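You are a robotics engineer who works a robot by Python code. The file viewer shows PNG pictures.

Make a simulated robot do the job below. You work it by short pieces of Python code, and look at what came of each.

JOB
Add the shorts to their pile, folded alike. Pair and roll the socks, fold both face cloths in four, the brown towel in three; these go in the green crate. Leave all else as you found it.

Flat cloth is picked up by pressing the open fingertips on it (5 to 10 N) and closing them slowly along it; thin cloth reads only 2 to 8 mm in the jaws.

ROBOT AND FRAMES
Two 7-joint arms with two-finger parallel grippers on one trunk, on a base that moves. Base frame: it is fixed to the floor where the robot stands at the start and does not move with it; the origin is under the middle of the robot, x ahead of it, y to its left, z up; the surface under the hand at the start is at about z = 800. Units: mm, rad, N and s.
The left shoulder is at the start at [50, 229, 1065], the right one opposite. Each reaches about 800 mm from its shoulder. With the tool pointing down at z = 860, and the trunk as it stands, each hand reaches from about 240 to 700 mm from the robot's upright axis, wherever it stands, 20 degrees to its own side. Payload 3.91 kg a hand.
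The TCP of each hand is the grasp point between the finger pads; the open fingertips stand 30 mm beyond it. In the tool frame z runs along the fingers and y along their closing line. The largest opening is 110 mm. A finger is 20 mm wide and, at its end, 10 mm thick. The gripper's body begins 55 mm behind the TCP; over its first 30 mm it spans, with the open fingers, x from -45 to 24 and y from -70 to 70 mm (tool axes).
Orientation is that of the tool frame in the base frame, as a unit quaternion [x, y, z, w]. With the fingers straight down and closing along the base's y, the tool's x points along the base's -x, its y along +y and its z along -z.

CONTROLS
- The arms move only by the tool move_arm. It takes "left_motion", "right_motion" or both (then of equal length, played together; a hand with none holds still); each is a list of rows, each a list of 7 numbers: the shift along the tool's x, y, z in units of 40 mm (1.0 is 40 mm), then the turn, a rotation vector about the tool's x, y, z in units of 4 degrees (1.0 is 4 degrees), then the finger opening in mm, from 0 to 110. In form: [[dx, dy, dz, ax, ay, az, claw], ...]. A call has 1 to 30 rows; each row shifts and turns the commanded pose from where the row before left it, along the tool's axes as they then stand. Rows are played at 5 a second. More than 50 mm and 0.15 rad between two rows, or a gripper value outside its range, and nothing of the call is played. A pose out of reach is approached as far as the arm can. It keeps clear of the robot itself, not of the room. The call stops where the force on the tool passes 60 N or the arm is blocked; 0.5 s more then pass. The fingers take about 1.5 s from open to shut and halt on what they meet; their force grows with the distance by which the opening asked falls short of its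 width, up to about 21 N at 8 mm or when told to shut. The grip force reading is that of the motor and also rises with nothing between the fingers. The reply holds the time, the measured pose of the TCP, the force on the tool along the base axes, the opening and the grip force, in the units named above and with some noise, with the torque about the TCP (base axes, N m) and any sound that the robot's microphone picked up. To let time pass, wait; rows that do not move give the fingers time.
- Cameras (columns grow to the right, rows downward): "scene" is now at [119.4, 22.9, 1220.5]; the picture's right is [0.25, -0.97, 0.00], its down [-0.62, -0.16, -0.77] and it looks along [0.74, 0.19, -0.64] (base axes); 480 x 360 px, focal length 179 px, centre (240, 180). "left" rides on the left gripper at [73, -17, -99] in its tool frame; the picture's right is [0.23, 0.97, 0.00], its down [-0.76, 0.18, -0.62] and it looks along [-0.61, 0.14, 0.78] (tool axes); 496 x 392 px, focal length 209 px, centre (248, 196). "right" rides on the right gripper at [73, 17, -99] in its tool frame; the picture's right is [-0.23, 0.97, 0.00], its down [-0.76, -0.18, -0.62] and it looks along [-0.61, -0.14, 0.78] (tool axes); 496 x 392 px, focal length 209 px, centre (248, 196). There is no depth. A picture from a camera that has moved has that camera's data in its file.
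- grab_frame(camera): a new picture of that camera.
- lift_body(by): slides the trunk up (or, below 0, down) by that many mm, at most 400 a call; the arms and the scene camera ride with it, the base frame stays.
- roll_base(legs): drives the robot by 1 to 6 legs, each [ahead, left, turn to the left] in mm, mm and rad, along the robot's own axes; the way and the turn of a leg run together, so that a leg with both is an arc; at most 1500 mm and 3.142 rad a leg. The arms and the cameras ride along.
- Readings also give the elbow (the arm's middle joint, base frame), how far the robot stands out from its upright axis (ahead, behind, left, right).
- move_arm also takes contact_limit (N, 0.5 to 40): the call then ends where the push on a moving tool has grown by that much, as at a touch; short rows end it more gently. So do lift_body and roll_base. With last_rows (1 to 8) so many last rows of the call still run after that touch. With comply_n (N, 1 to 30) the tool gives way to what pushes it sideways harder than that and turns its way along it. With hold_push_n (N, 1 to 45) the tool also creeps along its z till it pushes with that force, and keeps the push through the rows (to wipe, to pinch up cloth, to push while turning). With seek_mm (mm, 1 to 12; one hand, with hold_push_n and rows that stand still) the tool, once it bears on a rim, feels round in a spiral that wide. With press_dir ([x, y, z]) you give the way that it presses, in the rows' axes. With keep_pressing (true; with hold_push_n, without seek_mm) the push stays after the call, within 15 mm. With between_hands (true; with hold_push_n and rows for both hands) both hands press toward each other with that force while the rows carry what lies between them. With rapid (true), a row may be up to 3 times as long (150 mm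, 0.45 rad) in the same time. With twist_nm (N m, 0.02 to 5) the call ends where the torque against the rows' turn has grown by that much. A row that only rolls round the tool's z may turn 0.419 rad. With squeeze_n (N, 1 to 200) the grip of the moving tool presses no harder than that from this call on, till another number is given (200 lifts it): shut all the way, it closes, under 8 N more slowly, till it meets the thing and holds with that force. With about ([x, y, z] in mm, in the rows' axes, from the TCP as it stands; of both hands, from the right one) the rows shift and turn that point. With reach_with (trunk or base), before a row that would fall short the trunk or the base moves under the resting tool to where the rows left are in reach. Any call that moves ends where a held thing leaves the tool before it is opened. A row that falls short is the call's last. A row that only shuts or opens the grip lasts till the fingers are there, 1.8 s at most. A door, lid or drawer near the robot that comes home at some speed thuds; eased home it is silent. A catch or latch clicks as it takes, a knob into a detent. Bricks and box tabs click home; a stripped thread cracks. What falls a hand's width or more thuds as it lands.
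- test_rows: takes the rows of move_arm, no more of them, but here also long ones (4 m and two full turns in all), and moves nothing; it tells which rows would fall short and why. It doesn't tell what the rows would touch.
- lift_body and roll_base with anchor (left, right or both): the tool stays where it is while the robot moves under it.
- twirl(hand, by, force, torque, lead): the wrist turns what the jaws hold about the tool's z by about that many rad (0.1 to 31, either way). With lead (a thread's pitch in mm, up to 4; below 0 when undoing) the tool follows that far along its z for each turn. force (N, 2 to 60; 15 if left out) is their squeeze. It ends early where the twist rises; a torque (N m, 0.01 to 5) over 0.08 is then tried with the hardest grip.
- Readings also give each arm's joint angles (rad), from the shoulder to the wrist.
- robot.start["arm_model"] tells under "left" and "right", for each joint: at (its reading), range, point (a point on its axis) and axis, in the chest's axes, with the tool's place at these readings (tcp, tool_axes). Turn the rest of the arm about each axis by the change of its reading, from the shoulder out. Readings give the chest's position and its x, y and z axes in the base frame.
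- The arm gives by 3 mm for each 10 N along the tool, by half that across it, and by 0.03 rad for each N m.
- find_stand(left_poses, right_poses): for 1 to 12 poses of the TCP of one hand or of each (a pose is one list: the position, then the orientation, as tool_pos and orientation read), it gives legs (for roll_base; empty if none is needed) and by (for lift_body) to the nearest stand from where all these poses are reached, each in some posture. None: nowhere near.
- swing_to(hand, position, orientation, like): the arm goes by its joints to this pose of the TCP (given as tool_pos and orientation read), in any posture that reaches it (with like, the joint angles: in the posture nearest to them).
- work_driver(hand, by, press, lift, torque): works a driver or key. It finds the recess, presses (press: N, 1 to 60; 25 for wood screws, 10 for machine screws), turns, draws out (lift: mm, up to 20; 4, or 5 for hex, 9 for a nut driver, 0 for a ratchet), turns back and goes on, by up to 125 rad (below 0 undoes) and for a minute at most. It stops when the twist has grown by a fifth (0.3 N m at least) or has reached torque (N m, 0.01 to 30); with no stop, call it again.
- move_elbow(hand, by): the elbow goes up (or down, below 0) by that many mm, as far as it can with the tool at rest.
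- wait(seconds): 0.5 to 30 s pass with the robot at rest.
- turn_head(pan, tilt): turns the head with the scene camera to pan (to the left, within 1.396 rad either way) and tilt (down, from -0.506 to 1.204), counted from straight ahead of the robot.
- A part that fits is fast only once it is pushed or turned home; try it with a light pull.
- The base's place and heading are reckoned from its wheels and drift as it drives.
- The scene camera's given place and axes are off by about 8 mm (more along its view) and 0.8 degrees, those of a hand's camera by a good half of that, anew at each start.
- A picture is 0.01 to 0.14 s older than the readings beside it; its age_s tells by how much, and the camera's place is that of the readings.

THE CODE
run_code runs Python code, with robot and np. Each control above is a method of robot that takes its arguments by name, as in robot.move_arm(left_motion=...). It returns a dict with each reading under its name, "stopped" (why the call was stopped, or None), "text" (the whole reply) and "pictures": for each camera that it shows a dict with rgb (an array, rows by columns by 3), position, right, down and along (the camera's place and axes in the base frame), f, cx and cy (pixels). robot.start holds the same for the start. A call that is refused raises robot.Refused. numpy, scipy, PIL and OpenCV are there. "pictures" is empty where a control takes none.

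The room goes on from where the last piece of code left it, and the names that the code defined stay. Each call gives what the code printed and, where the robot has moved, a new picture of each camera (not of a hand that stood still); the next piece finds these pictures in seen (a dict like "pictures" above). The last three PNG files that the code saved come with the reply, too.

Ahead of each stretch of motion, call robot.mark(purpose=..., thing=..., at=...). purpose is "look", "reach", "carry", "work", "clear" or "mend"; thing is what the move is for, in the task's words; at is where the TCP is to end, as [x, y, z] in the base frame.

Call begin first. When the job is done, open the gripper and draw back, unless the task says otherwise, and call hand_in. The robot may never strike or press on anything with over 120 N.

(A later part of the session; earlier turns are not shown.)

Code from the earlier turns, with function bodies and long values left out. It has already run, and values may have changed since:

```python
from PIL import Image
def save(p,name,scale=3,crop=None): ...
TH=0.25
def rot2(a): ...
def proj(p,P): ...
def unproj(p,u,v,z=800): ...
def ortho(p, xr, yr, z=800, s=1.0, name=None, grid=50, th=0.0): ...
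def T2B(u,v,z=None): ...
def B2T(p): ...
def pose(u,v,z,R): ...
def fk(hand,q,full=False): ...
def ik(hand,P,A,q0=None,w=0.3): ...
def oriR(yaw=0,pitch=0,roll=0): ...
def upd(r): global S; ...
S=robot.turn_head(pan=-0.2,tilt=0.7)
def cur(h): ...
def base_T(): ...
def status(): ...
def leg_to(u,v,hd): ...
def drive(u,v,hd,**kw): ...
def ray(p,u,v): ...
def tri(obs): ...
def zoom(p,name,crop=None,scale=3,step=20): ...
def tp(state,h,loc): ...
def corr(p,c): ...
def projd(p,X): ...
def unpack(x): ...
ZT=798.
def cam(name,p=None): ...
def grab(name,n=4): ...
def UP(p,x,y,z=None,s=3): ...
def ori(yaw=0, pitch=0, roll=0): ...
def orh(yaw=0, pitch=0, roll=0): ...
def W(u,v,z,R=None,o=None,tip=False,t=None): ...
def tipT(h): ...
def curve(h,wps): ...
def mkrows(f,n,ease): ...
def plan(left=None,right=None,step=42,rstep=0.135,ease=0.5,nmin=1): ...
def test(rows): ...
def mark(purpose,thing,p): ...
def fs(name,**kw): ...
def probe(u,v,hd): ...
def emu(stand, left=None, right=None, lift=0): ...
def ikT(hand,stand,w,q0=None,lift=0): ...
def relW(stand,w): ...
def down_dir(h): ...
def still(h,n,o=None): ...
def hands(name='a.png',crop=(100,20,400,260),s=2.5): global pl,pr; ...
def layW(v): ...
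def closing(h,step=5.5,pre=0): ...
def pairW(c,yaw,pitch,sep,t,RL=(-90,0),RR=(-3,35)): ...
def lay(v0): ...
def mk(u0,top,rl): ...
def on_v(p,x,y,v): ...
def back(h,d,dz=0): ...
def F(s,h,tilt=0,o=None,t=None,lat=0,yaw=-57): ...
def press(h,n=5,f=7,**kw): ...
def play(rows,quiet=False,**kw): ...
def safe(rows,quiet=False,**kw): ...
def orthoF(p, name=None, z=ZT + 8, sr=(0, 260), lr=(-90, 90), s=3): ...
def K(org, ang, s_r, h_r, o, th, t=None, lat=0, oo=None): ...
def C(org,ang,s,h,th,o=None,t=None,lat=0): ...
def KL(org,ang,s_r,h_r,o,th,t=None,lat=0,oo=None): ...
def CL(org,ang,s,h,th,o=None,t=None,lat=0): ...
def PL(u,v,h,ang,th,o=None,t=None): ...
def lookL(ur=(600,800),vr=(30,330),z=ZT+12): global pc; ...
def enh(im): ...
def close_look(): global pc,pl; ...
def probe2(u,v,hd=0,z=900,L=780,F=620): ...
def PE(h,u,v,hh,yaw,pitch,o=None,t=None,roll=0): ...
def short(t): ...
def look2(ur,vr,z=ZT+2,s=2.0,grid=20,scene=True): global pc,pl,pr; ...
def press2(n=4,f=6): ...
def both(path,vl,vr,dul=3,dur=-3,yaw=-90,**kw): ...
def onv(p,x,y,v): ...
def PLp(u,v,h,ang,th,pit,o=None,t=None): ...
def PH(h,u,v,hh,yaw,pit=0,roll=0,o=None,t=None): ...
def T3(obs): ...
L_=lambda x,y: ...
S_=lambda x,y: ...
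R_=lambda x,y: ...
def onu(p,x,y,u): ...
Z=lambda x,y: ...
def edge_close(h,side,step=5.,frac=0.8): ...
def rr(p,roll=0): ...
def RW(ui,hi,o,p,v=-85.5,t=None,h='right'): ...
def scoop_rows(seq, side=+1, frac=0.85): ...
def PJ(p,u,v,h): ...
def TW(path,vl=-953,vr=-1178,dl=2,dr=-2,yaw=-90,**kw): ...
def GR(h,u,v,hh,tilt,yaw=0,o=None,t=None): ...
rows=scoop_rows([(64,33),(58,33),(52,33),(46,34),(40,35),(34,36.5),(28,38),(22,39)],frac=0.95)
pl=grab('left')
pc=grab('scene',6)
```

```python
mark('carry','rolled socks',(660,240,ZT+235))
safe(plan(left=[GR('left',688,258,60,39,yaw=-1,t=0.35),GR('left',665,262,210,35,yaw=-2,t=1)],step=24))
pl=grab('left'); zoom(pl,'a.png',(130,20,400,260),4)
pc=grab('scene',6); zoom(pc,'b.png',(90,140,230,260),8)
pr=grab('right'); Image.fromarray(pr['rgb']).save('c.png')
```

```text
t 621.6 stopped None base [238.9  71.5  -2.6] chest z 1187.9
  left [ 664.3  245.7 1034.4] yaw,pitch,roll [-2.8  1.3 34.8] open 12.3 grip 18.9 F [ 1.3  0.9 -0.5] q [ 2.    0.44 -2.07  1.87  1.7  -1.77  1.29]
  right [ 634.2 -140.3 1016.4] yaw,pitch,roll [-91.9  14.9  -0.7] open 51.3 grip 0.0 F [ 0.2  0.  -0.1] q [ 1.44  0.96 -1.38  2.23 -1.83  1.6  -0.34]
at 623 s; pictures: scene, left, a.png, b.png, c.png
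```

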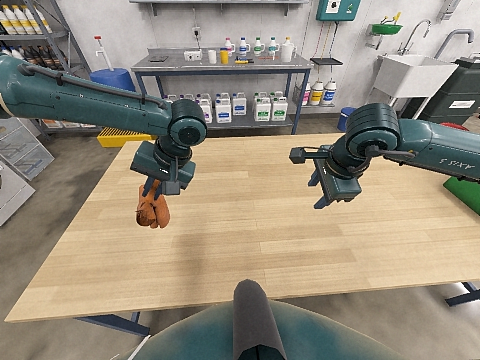

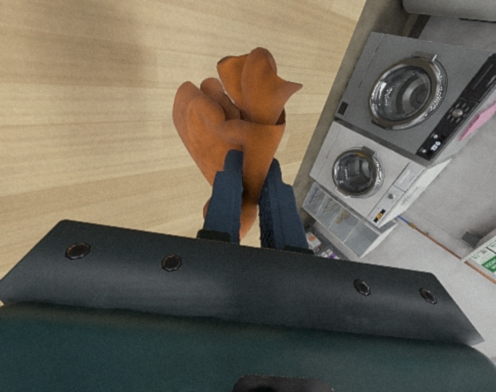

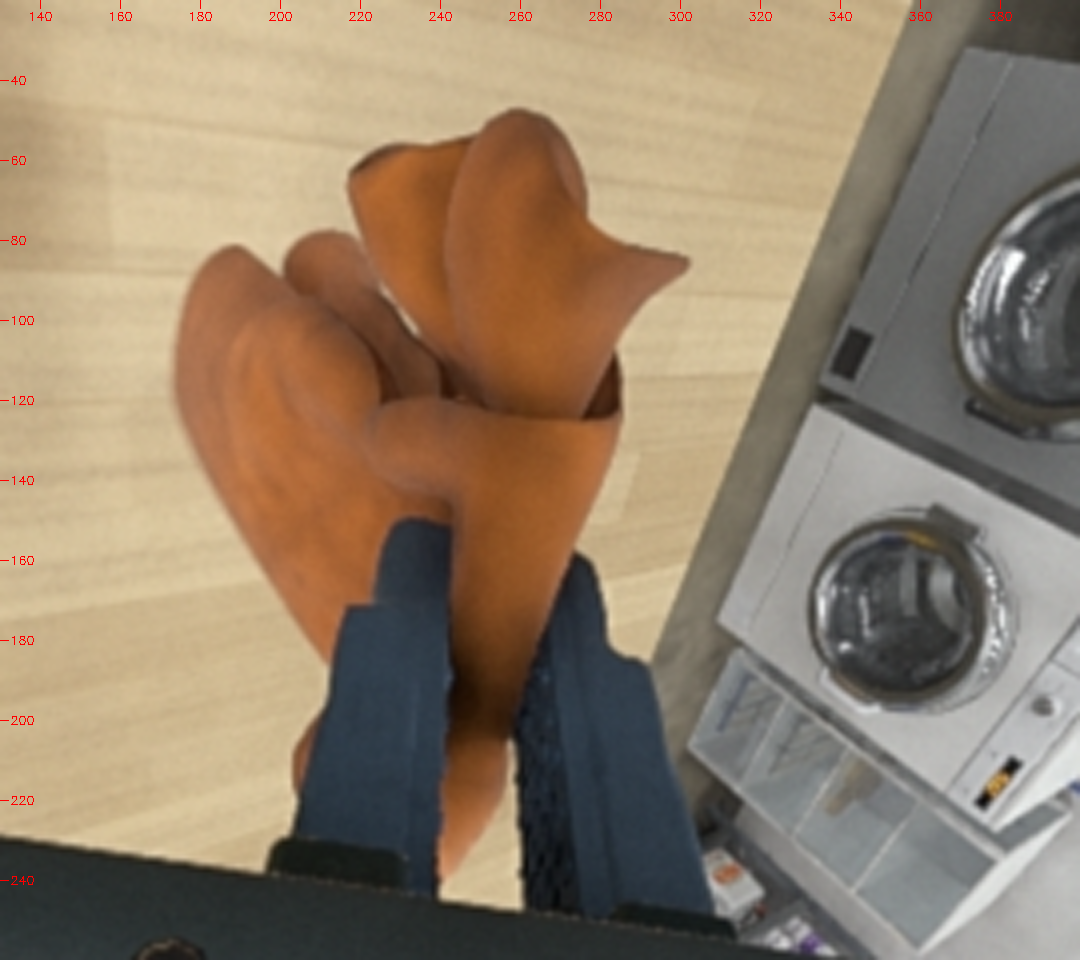

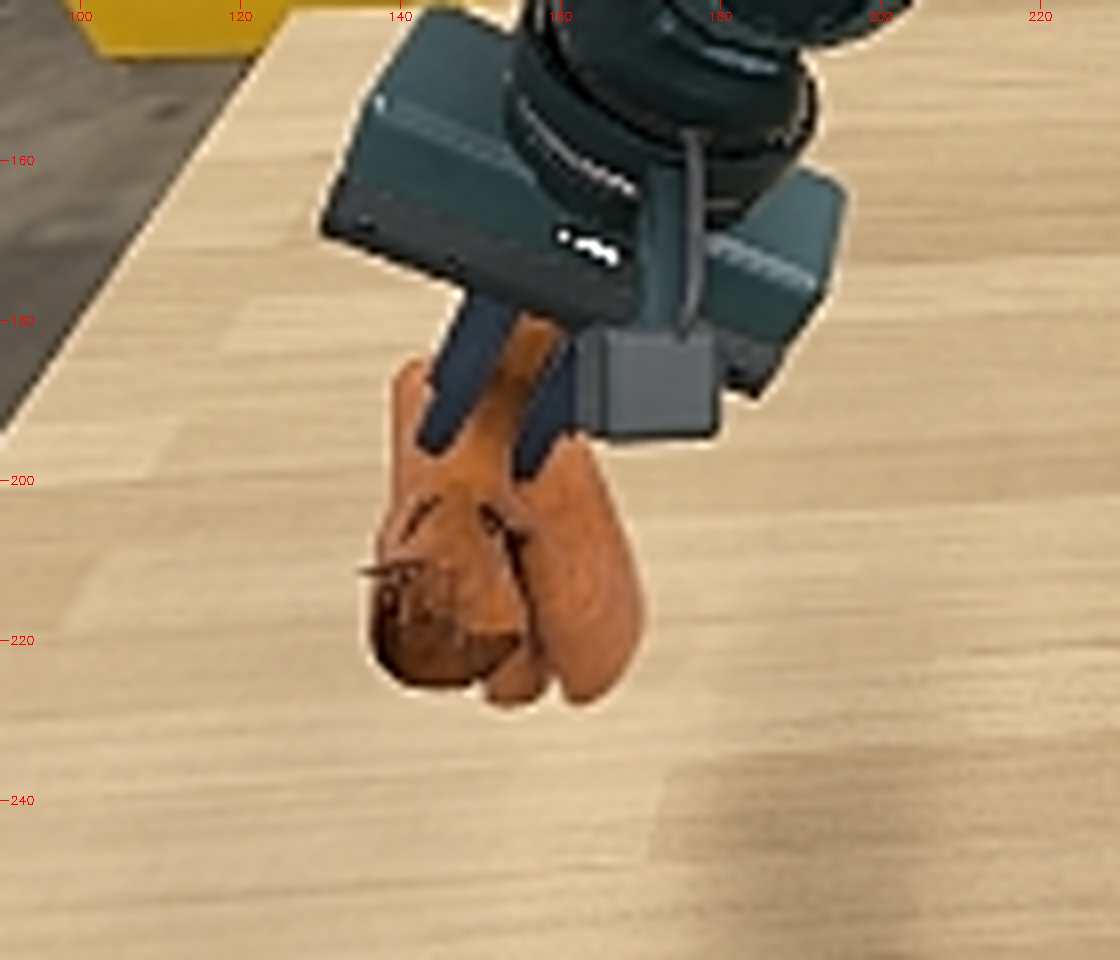

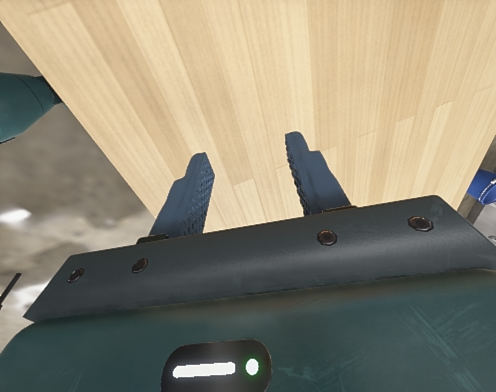

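```python
print(tipT('left'),T3([(pl,187,82),(pc,163,228)]),T3([(pl,212,78),(pc,153,228)]),T3([(pl,302,86),(pc,135,211)]))
mark('carry','rolled socks',(632,-835,ZT+235))
drive(215,-1035,0)
look2((480,860),(-1100,-760),z=ZT+12,s=1.6,grid=20)
zoom(pc,'a.png',(100,130,340,290),5)
zoom(pl,'b.png',(0,0,330,260),3.5)
```

```text
[ 664.8833473   262.78777719 1009.76314961] (array([646.5, 267.3,  85.3]), [(np.float64(-2.1), np.float64(-0.1)), (np.float64(-0.7), np.float64(-0.0))]) (array([637.3, 285.2, 104. ]), [(np.float64(-1.1), np.float64(-0.3)), (np.float64(-0.4), np.float64(-0.1))]) (array([612.4, 278.9, 218.3]), [(np.float64(-2.1), np.float64(-2.3)), (np.float64(-0.5), np.float64(-0.6))])
t 632.3 stopped None base [  200.4 -1034.1    -1.5] chest z 1188.4
  left [ 623.  -852.3 1034.3] yaw,pitch,roll [-1.7  0.7 34.9] open 12.3 grip 19.4 F [1.4 0.5 0.5] q [ 2.    0.44 -2.07  1.87  1.7  -1.77  1.29]
  right [  598.9 -1238.8  1016. ] yaw,pitch,roll [-91.1  14.9  -0.5] open 51.3 grip 0.0 F [0.4 0.1 0. ] q [ 1.44  0.96 -1.38  2.23 -1.83  1.6  -0.34]
at 633 s; pictures: scene, right, left, o1.png, a.png, b.png
```

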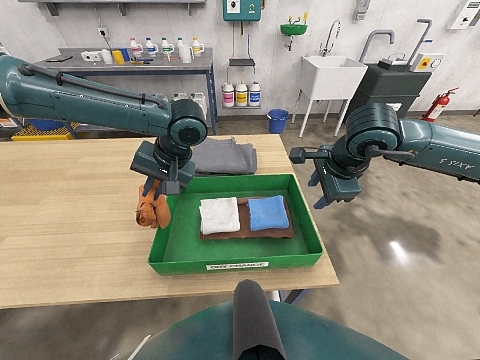

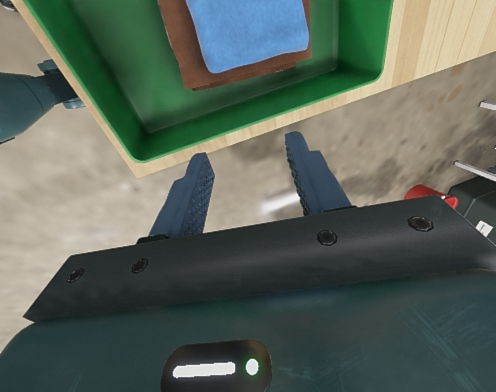

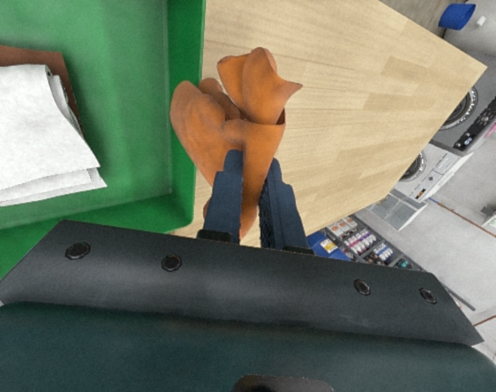

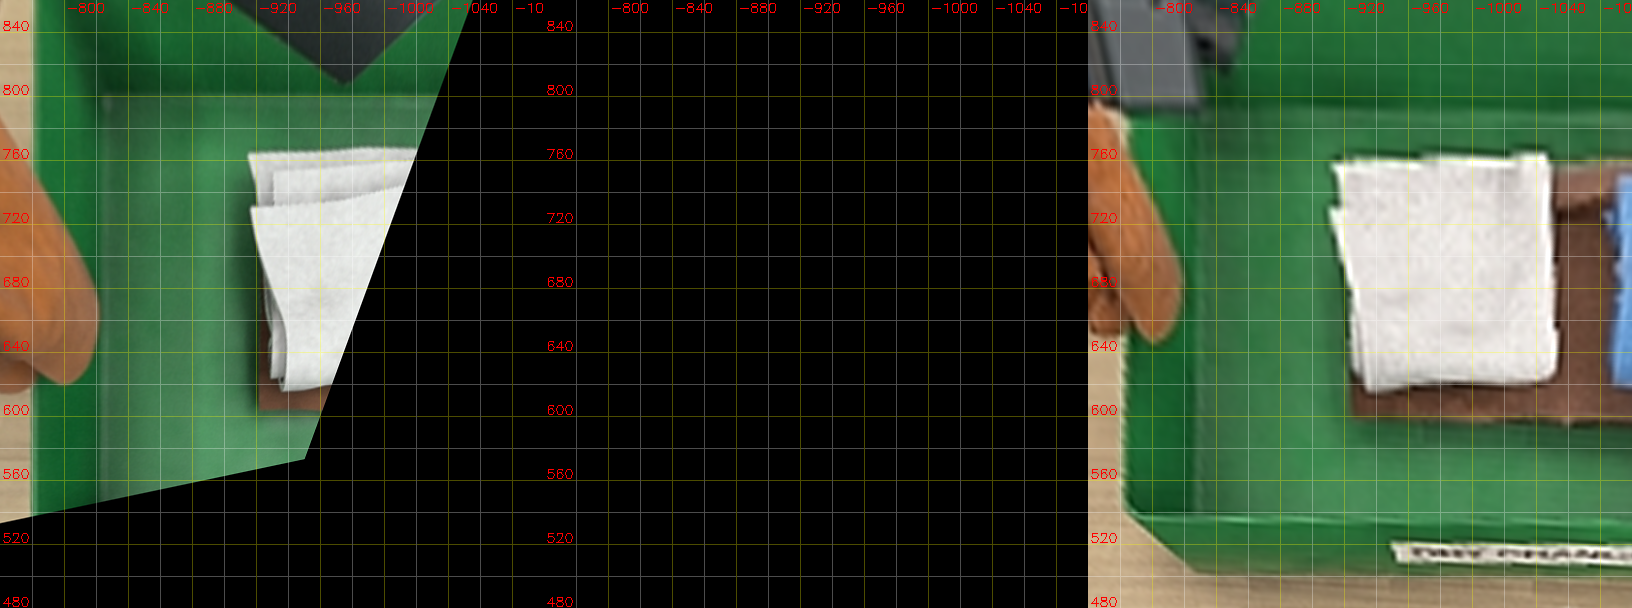

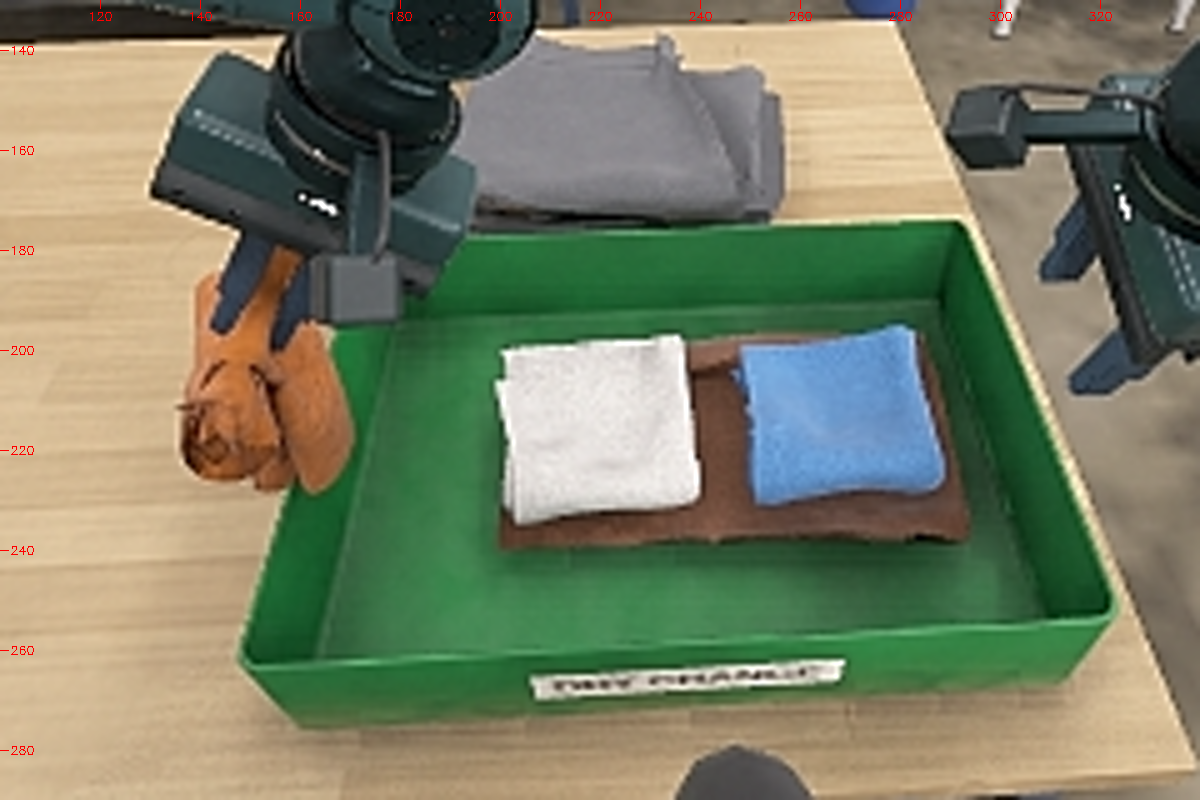

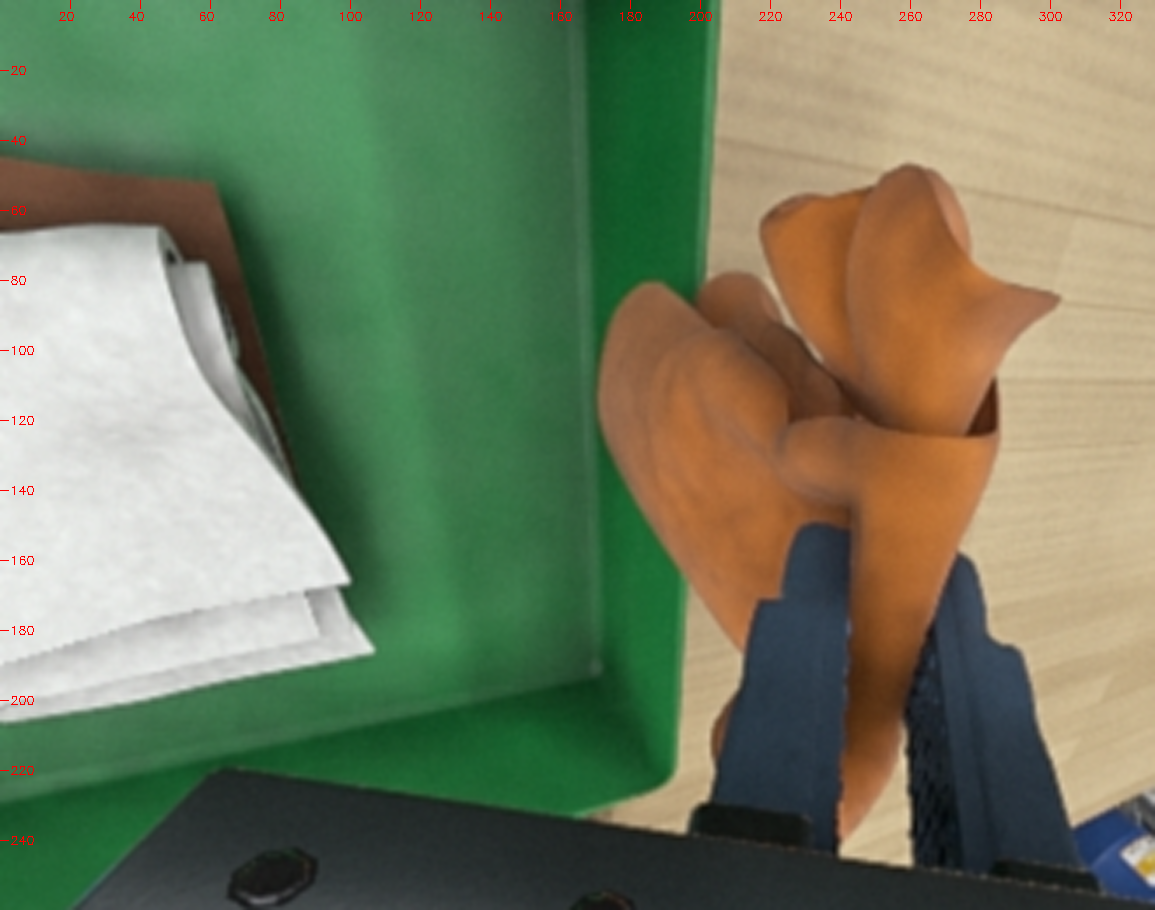

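```python
mark('carry','rolled socks',(595,-910,ZT+50))
path=[(608,-798,203,36,0.2),(597,-802,165,37,0.38),(595,-835,127,37,0.56),(595,-872,83,35,0.78),(595,-897,50,32,1)]
rows=plan(left=[GR('left',u,v,h,p,yaw=0,t=t) for u,v,h,p,t in path],step=18,ease=0.35); print(len(rows['left']))
safe(rows)
pl=grab('left'); zoom(pl,'b.png',(100,0,400,260),3.5)
pc=grab('scene',6); zoom(pc,'a.png',(130,170,270,290),8)
```

```text
21
t 637.3 stopped None base [  200.4 -1034.1    -1.5] chest z 1185.9
  left [ 594.  -913.2  877.1] yaw,pitch,roll [ 0.2 -0.3 32. ] open 12.3 grip 19.1 F [1.  0.3 0.7] q [ 1.65  0.22 -2.15  1.74  1.54 -1.56  1.54]
  right [  598.6 -1238.7  1016.4] yaw,pitch,roll [-91.1  15.   -0.6] open 51.3 grip 0.2 F [0.3 0.3 0.2] q [ 1.44  0.96 -1.37  2.23 -1.82  1.61 -0.34]
at 638 s; pictures: scene, left, b.png, a.png
```

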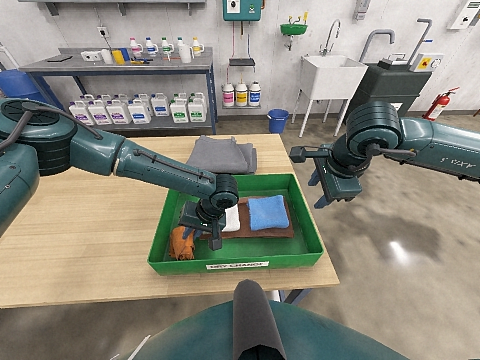

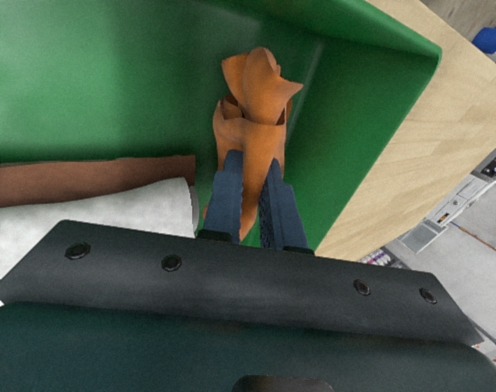

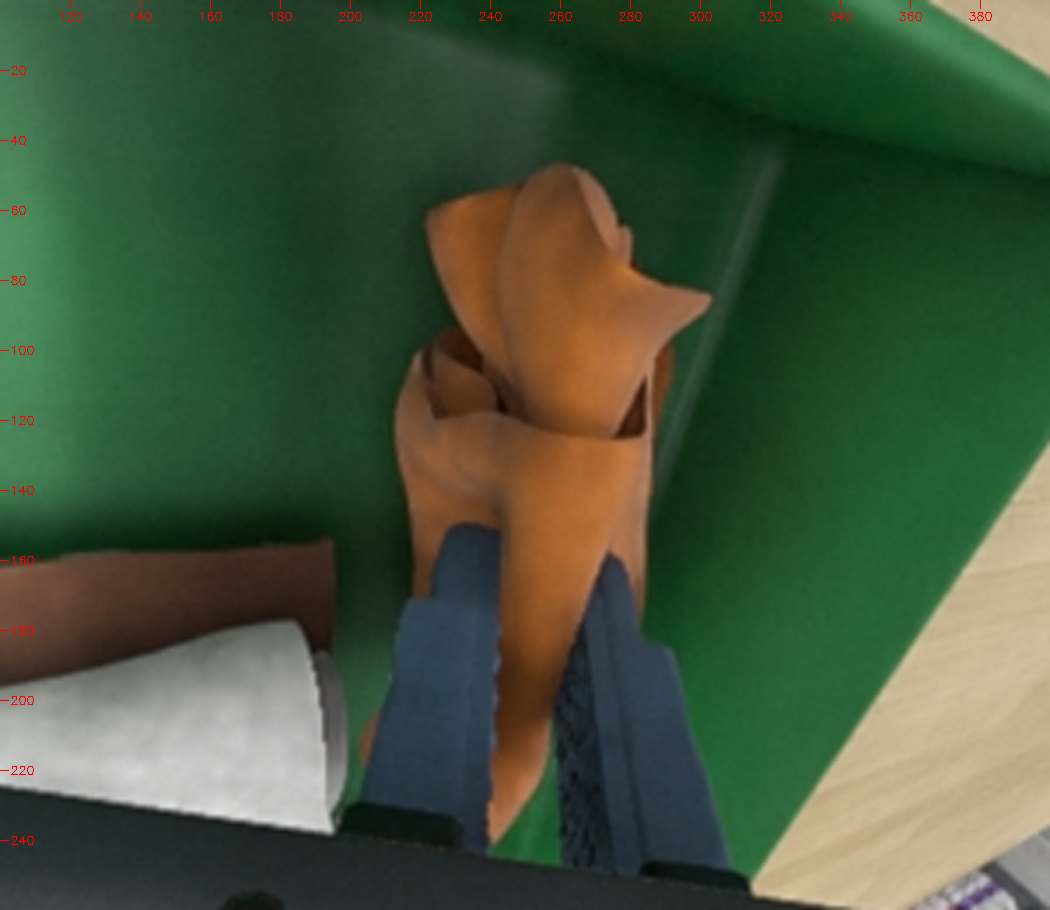

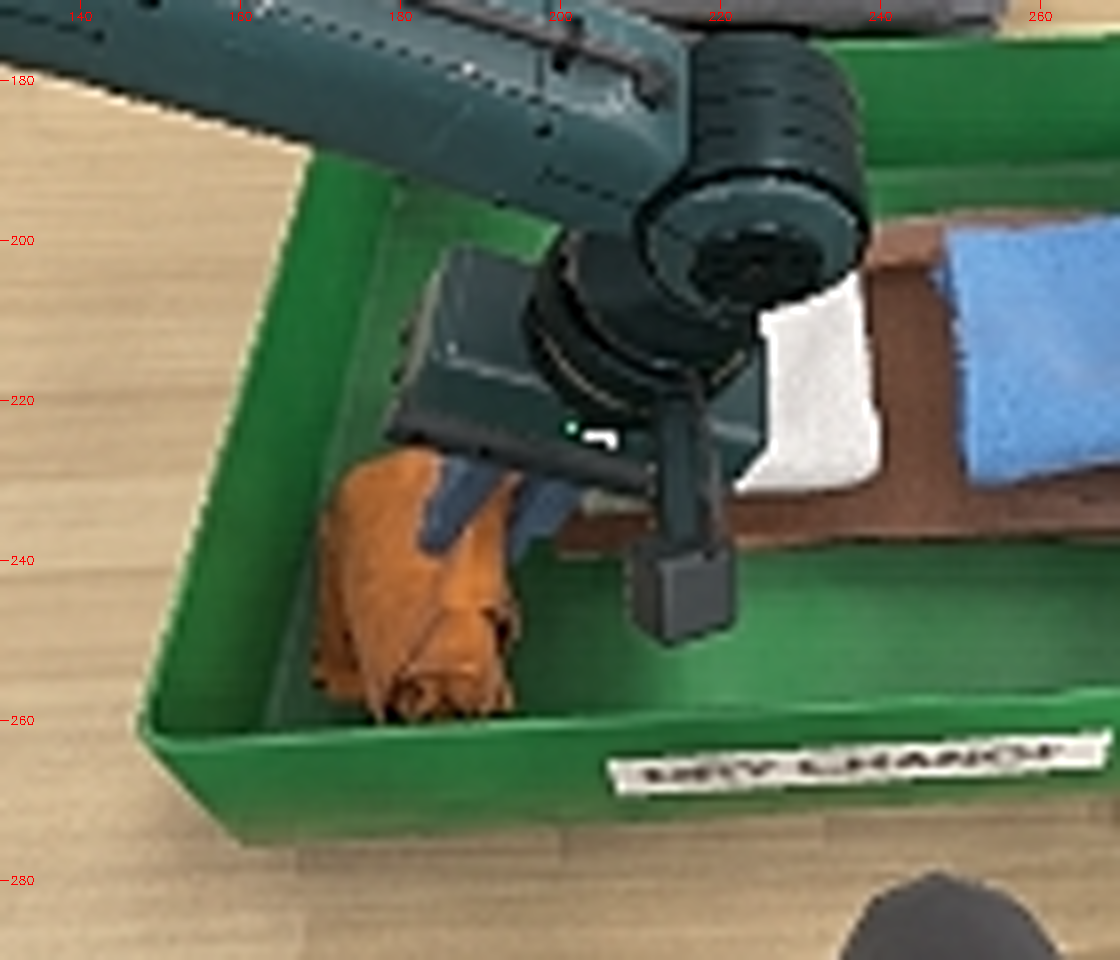

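```python
safe(plan(left=[GR('left',595,-888,30,27)],step=7,ease=0.3),quiet=True)
mark('clear','rolled socks',(600,-920,ZT+140))
safe(plan(left=[GR('left',595,-889,31,27,o=26,t=0.2),GR('left',595,-892,35,26,o=52,t=0.45),GR('left',596,-903,65,24,o=56,t=0.75),GR('left',600,-905,112,18,o=56,t=1)],step=15,ease=0.2,nmin=12))
pl=grab('left'); zoom(pl,'b.png',(100,0,400,260),3.5)
pc=grab('scene',6); zoom(pc,'a.png',(130,170,270,290),8)
ortho(pl,(490,820),(-1080,-790),z=ZT+25,s=3,th=TH,grid=20,name='c.png');
```

```text
t 646.0 stopped None base [  200.4 -1034.1    -1.5] chest z 1189.2
  left [ 600.2 -914.8  941.7] yaw,pitch,roll [-0.1 -0.2 18.4] open 55.4 grip 0.1 F [0.6 0.8 0.1] q [ 1.77  0.42 -2.02  1.9   1.6  -1.49  1.45]
  right [  598.6 -1238.7  1016.3] yaw,pitch,roll [-91.1  14.9  -0.5] open 51.3 grip 0.0 F [ 0.2  0.5 -0.2] q [ 1.44  0.96 -1.38  2.23 -1.83  1.6  -0.34]
at 646 s; pictures: scene, left, b.png, a.png, c.png
```

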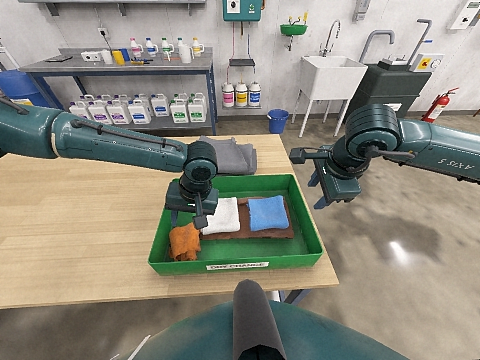

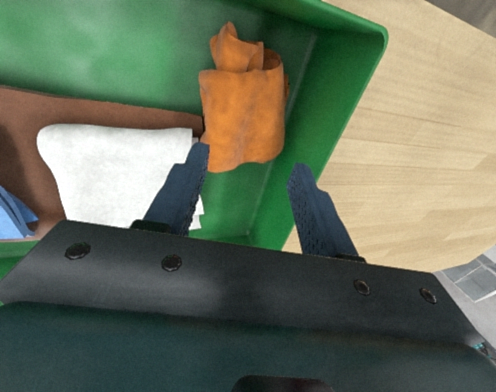

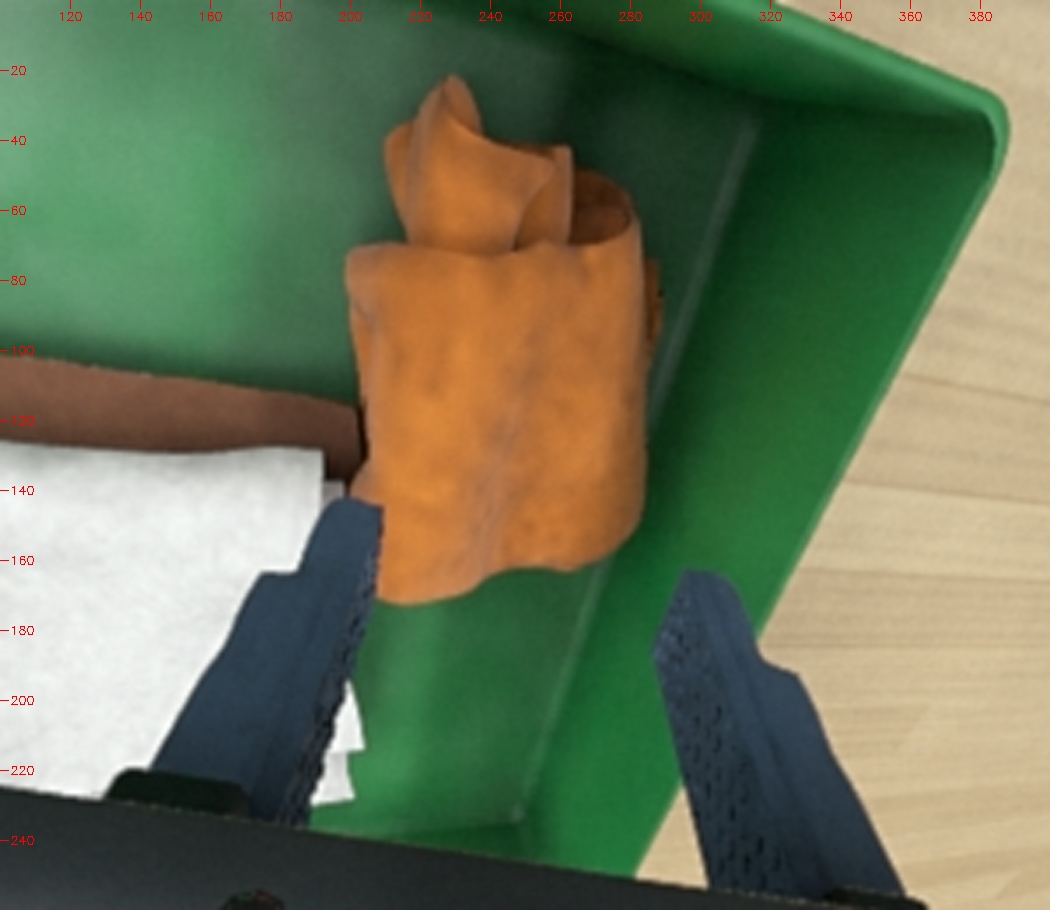

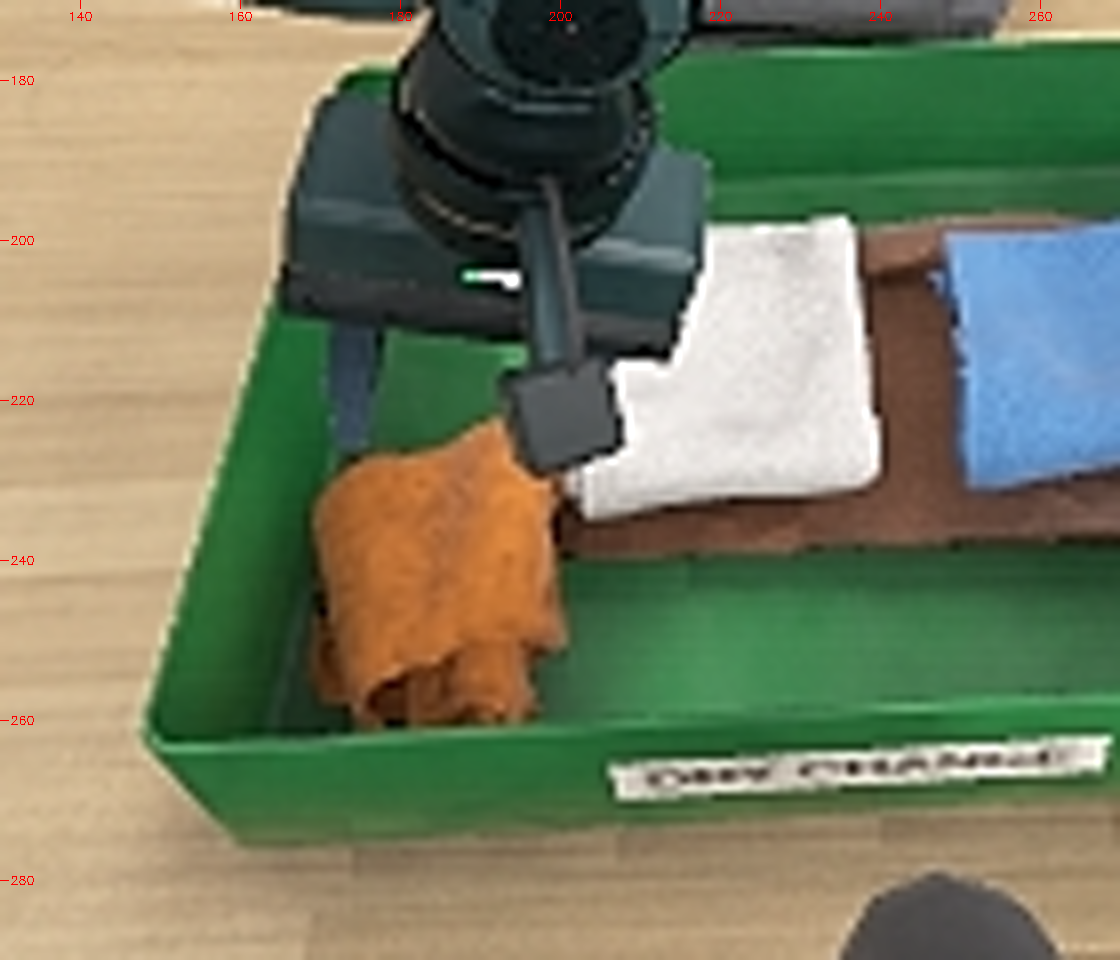

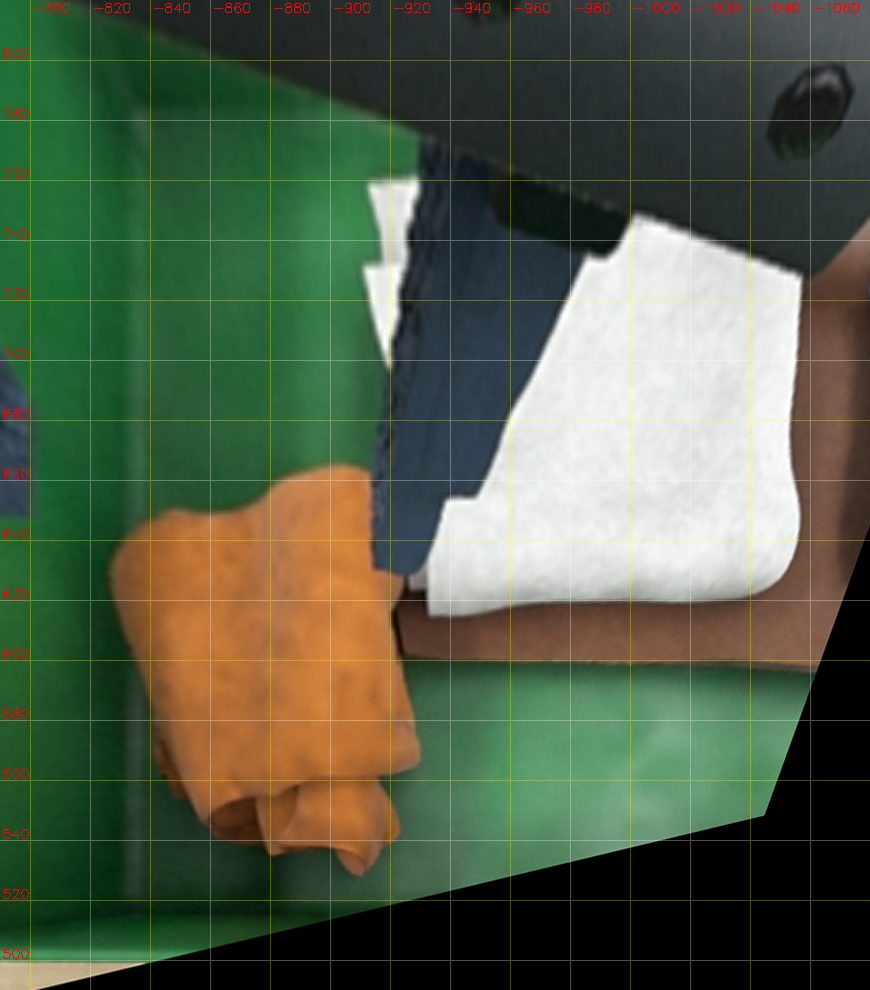

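```python
zoom(pl,'b.png',(160,170,230,250),10)
pc=grab('scene',10); zoom(pc,'a.png',(190,185,260,245),14)
for xy in [(204,214),(201,228)]: print(xy,[UP(pl,*xy,ZT+h,s=1)[:2] for h in (15,20,25,30,35)])
print(tipT('left'))
```

```text
(204, 214) [array([ 741. , -908.8]), array([ 736.1, -910. ]), array([ 731.1, -911.1]), array([ 726.2, -912.3]), array([ 721.3, -913.5])]
(201, 228) [array([ 769.7, -910.7]), array([ 764.1, -911.8]), array([ 758.5, -912.9]), array([ 752.9, -914.1]), array([ 747.3, -915.2])]
[ 600.10969769 -905.39331868  913.22576314]
at 646 s; pictures: b.png, a.png
```

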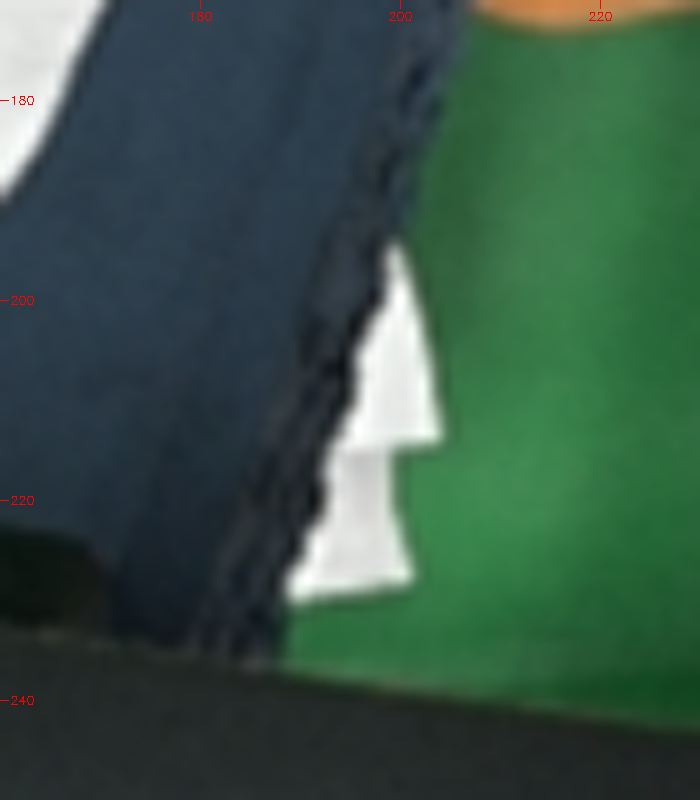

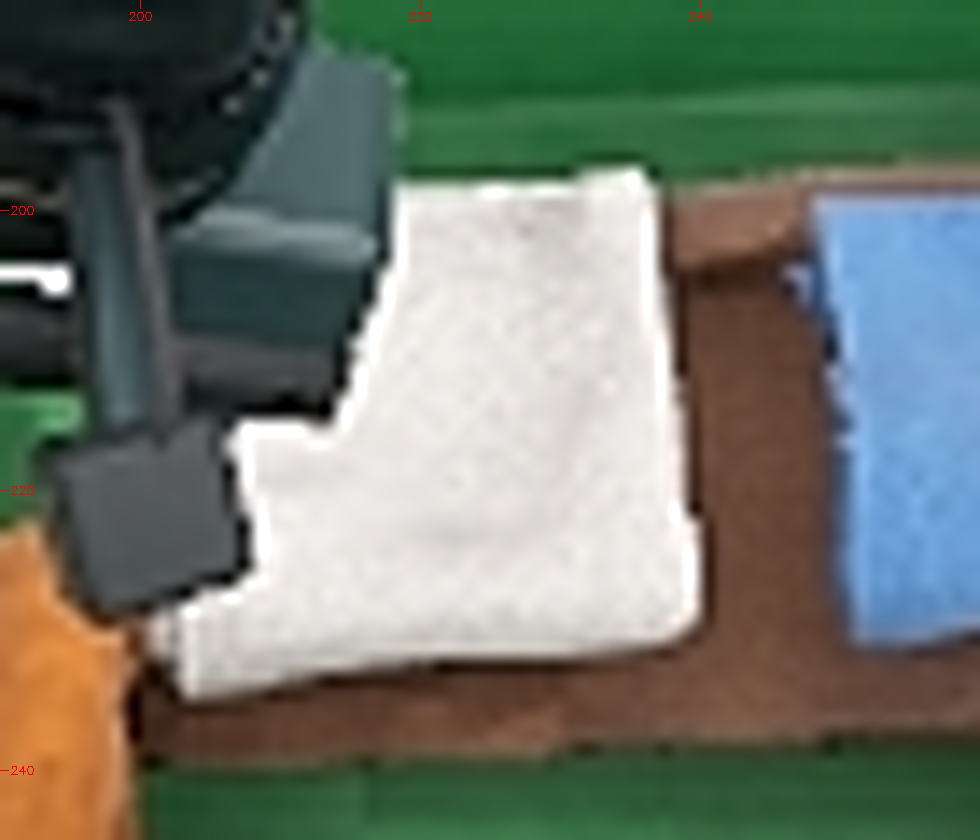

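```python
mark('mend','white face cloth',(722,-946,ZT+62))
safe(plan(left=[GR('left',670,-938,85,5,o=24,t=0.65),GR('left',694,-946,44,0,o=18,t=1)],step=22))
F0=np.array(S['left_contact_force'])
pl=grab('left'); zoom(pl,'b.png',(100,20,400,260),3.5)
ortho(pl,(590,820),(-1080,-860),z=ZT+30,s=3.5,th=TH,grid=20,name='c.png');
```

```text
t 648.0 stopped None base [  200.3 -1034.1    -1.5] chest z 1187.5
  left [ 694.4 -946.5  875.8] yaw,pitch,roll [ 0.3  0.1 -0. ] open 17.8 grip 0.0 F [ 0.1 -0.1  0.5] q [ 1.56  0.41 -1.94  1.49  1.58 -1.19  1.11]
  right [  598.6 -1238.6  1016.4] yaw,pitch,roll [-91.1  15.   -0.6] open 51.3 grip 0.0 F [0.1 0.3 0.2] q [ 1.44  0.96 -1.38  2.23 -1.83  1.6  -0.34]
at 648 s; pictures: scene, left, b.png, c.png
```

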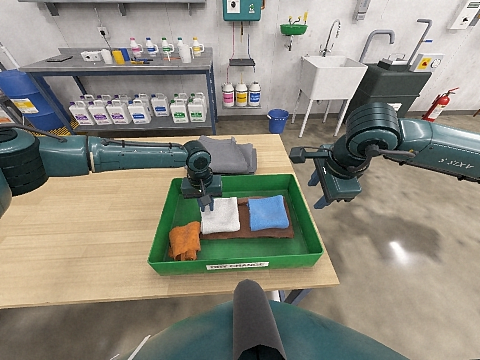

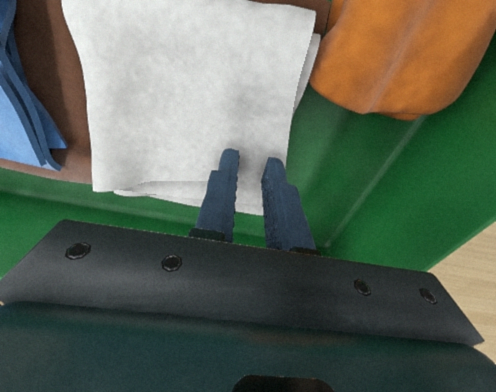

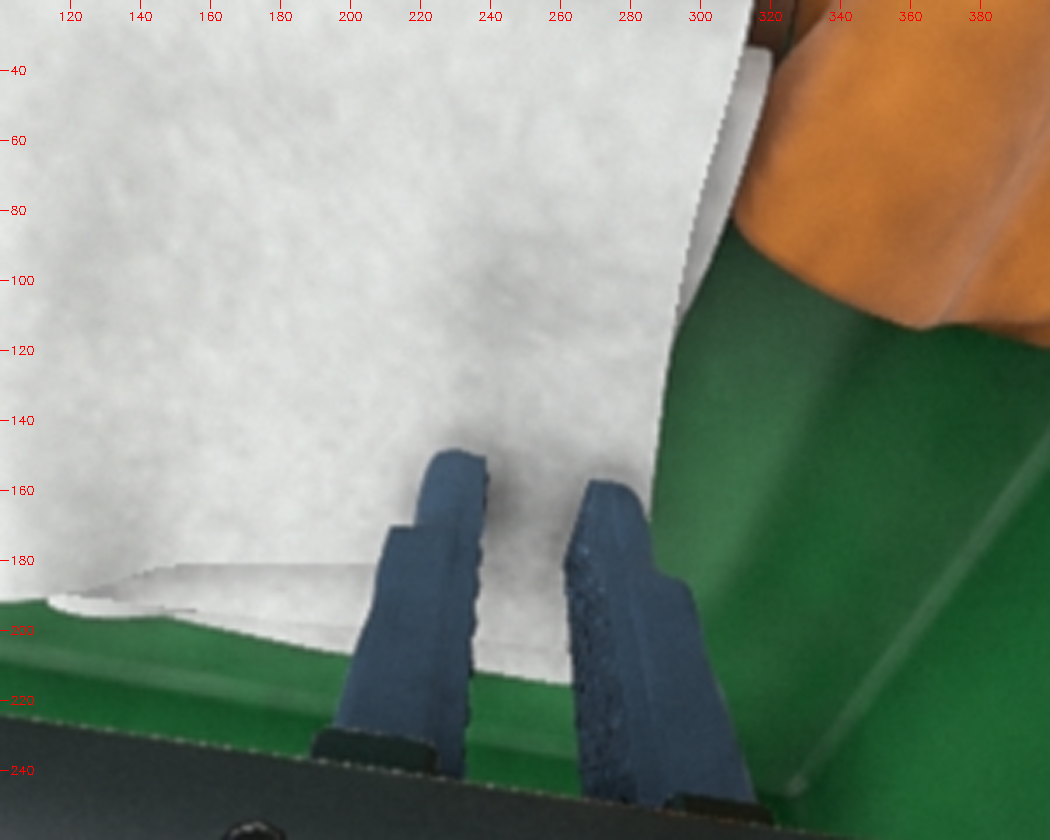

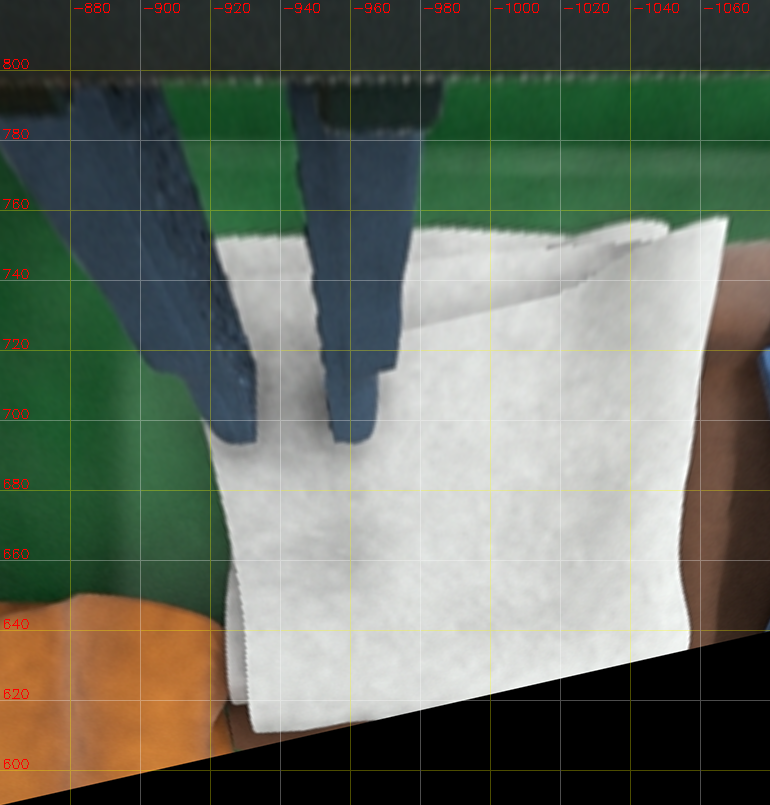

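```python
rows=plan(left=[GR('left',695,-946,31,0)],step=5,ease=0.3)
rows['left']+=still('left',2)
play(rows)
print(F0,S['left_contact_force'])
pl=grab('left'); zoom(pl,'b.png',(100,20,400,260),3.5)
```

```text
t 649.4 stopped None base [  200.4 -1034.1    -1.5] chest z 1187.5
  left [ 695.2 -946.3  863.4] yaw,pitch,roll [-0.2  0.2 -0. ] open 17.6 grip 0.0 F [0.2 0.7 2.8] q [ 1.53  0.4  -1.95  1.48  1.57 -1.18  1.1 ]
  right [  598.5 -1238.6  1016.4] yaw,pitch,roll [-91.1  15.   -0.6] open 51.3 grip 0.1 F [0.  0.2 0.1] q [ 1.44  0.96 -1.38  2.23 -1.83  1.6  -0.34]
[ 0.1 -0.1  0.5] [0.0, 0.7, 2.8]
at 649 s; pictures: scene, left, b.png
```

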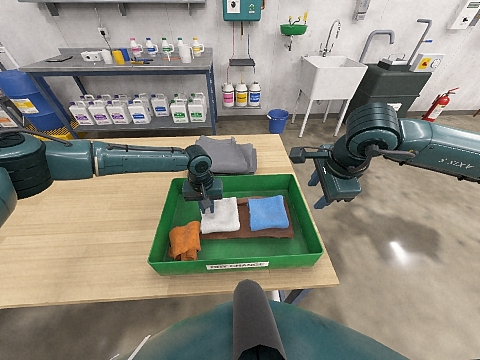

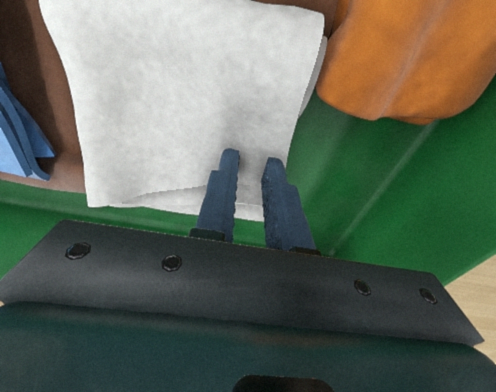

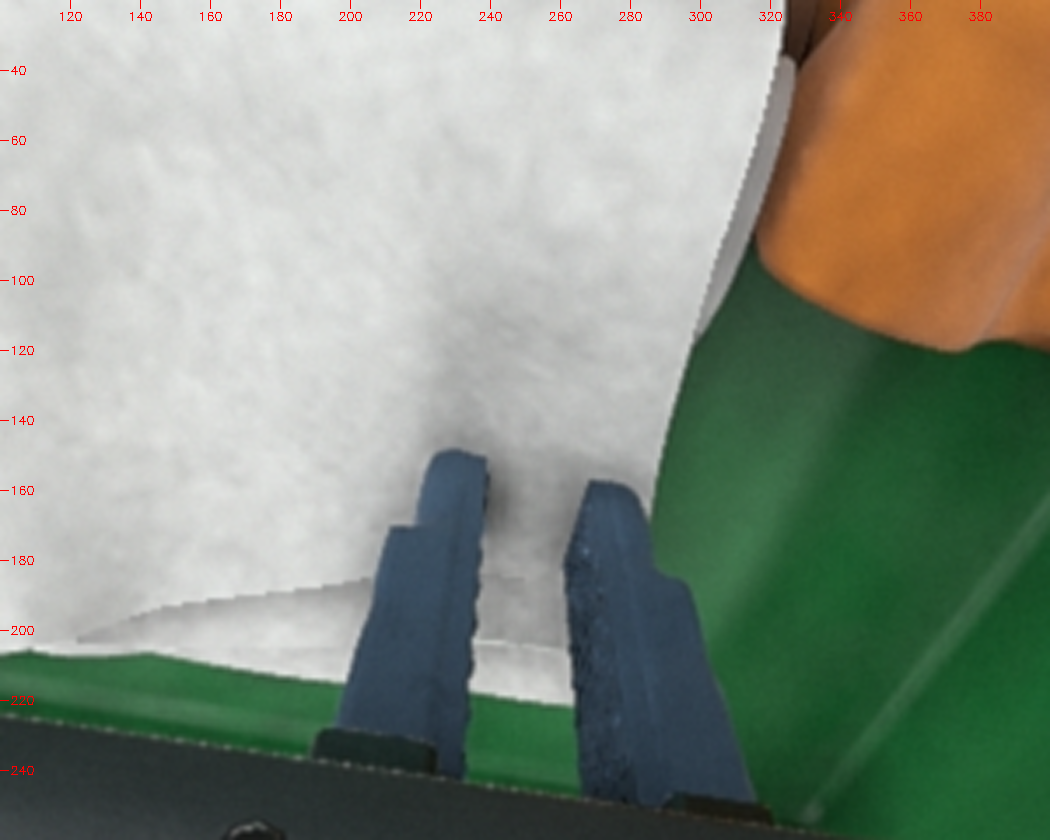

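```python
ia=ortho(pl,(590,820),(-1080,-860),z=ZT+34,s=3,th=TH,grid=20)
rows=plan(left=[GR('left',697,-946,35,0,t=0.3),GR('left',710,-946,36,0,t=1)],step=4,ease=0.2)
play(rows)
pl=grab('left'); zoom(pl,'b.png',(100,20,400,260),3.5)
ib=ortho(pl,(590,820),(-1080,-860),z=ZT+34,s=3,th=TH,grid=20)
Image.fromarray(np.hstack([ia,ib])).save('c.png')
pc=grab('scene',8); zoom(pc,'a.png',(165,175,305,265),8)
```

```text
t 651.0 stopped None base [  200.3 -1034.1    -1.5] chest z 1187.5
  left [ 709.5 -945.8  866.7] yaw,pitch,roll [-0.2 -0.4  0.2] open 17.8 grip 0.0 F [-0.5 -0.1  1.1] q [ 1.52  0.38 -1.93  1.4   1.6  -1.2   1.04]
  right [  598.5 -1238.7  1016.5] yaw,pitch,roll [-91.1  15.   -0.6] open 51.3 grip 0.1 F [-0.   0.2  0. ] q [ 1.44  0.96 -1.38  2.23 -1.83  1.6  -0.34]
at 652 s; pictures: scene, left, b.png, c.png, a.png
```

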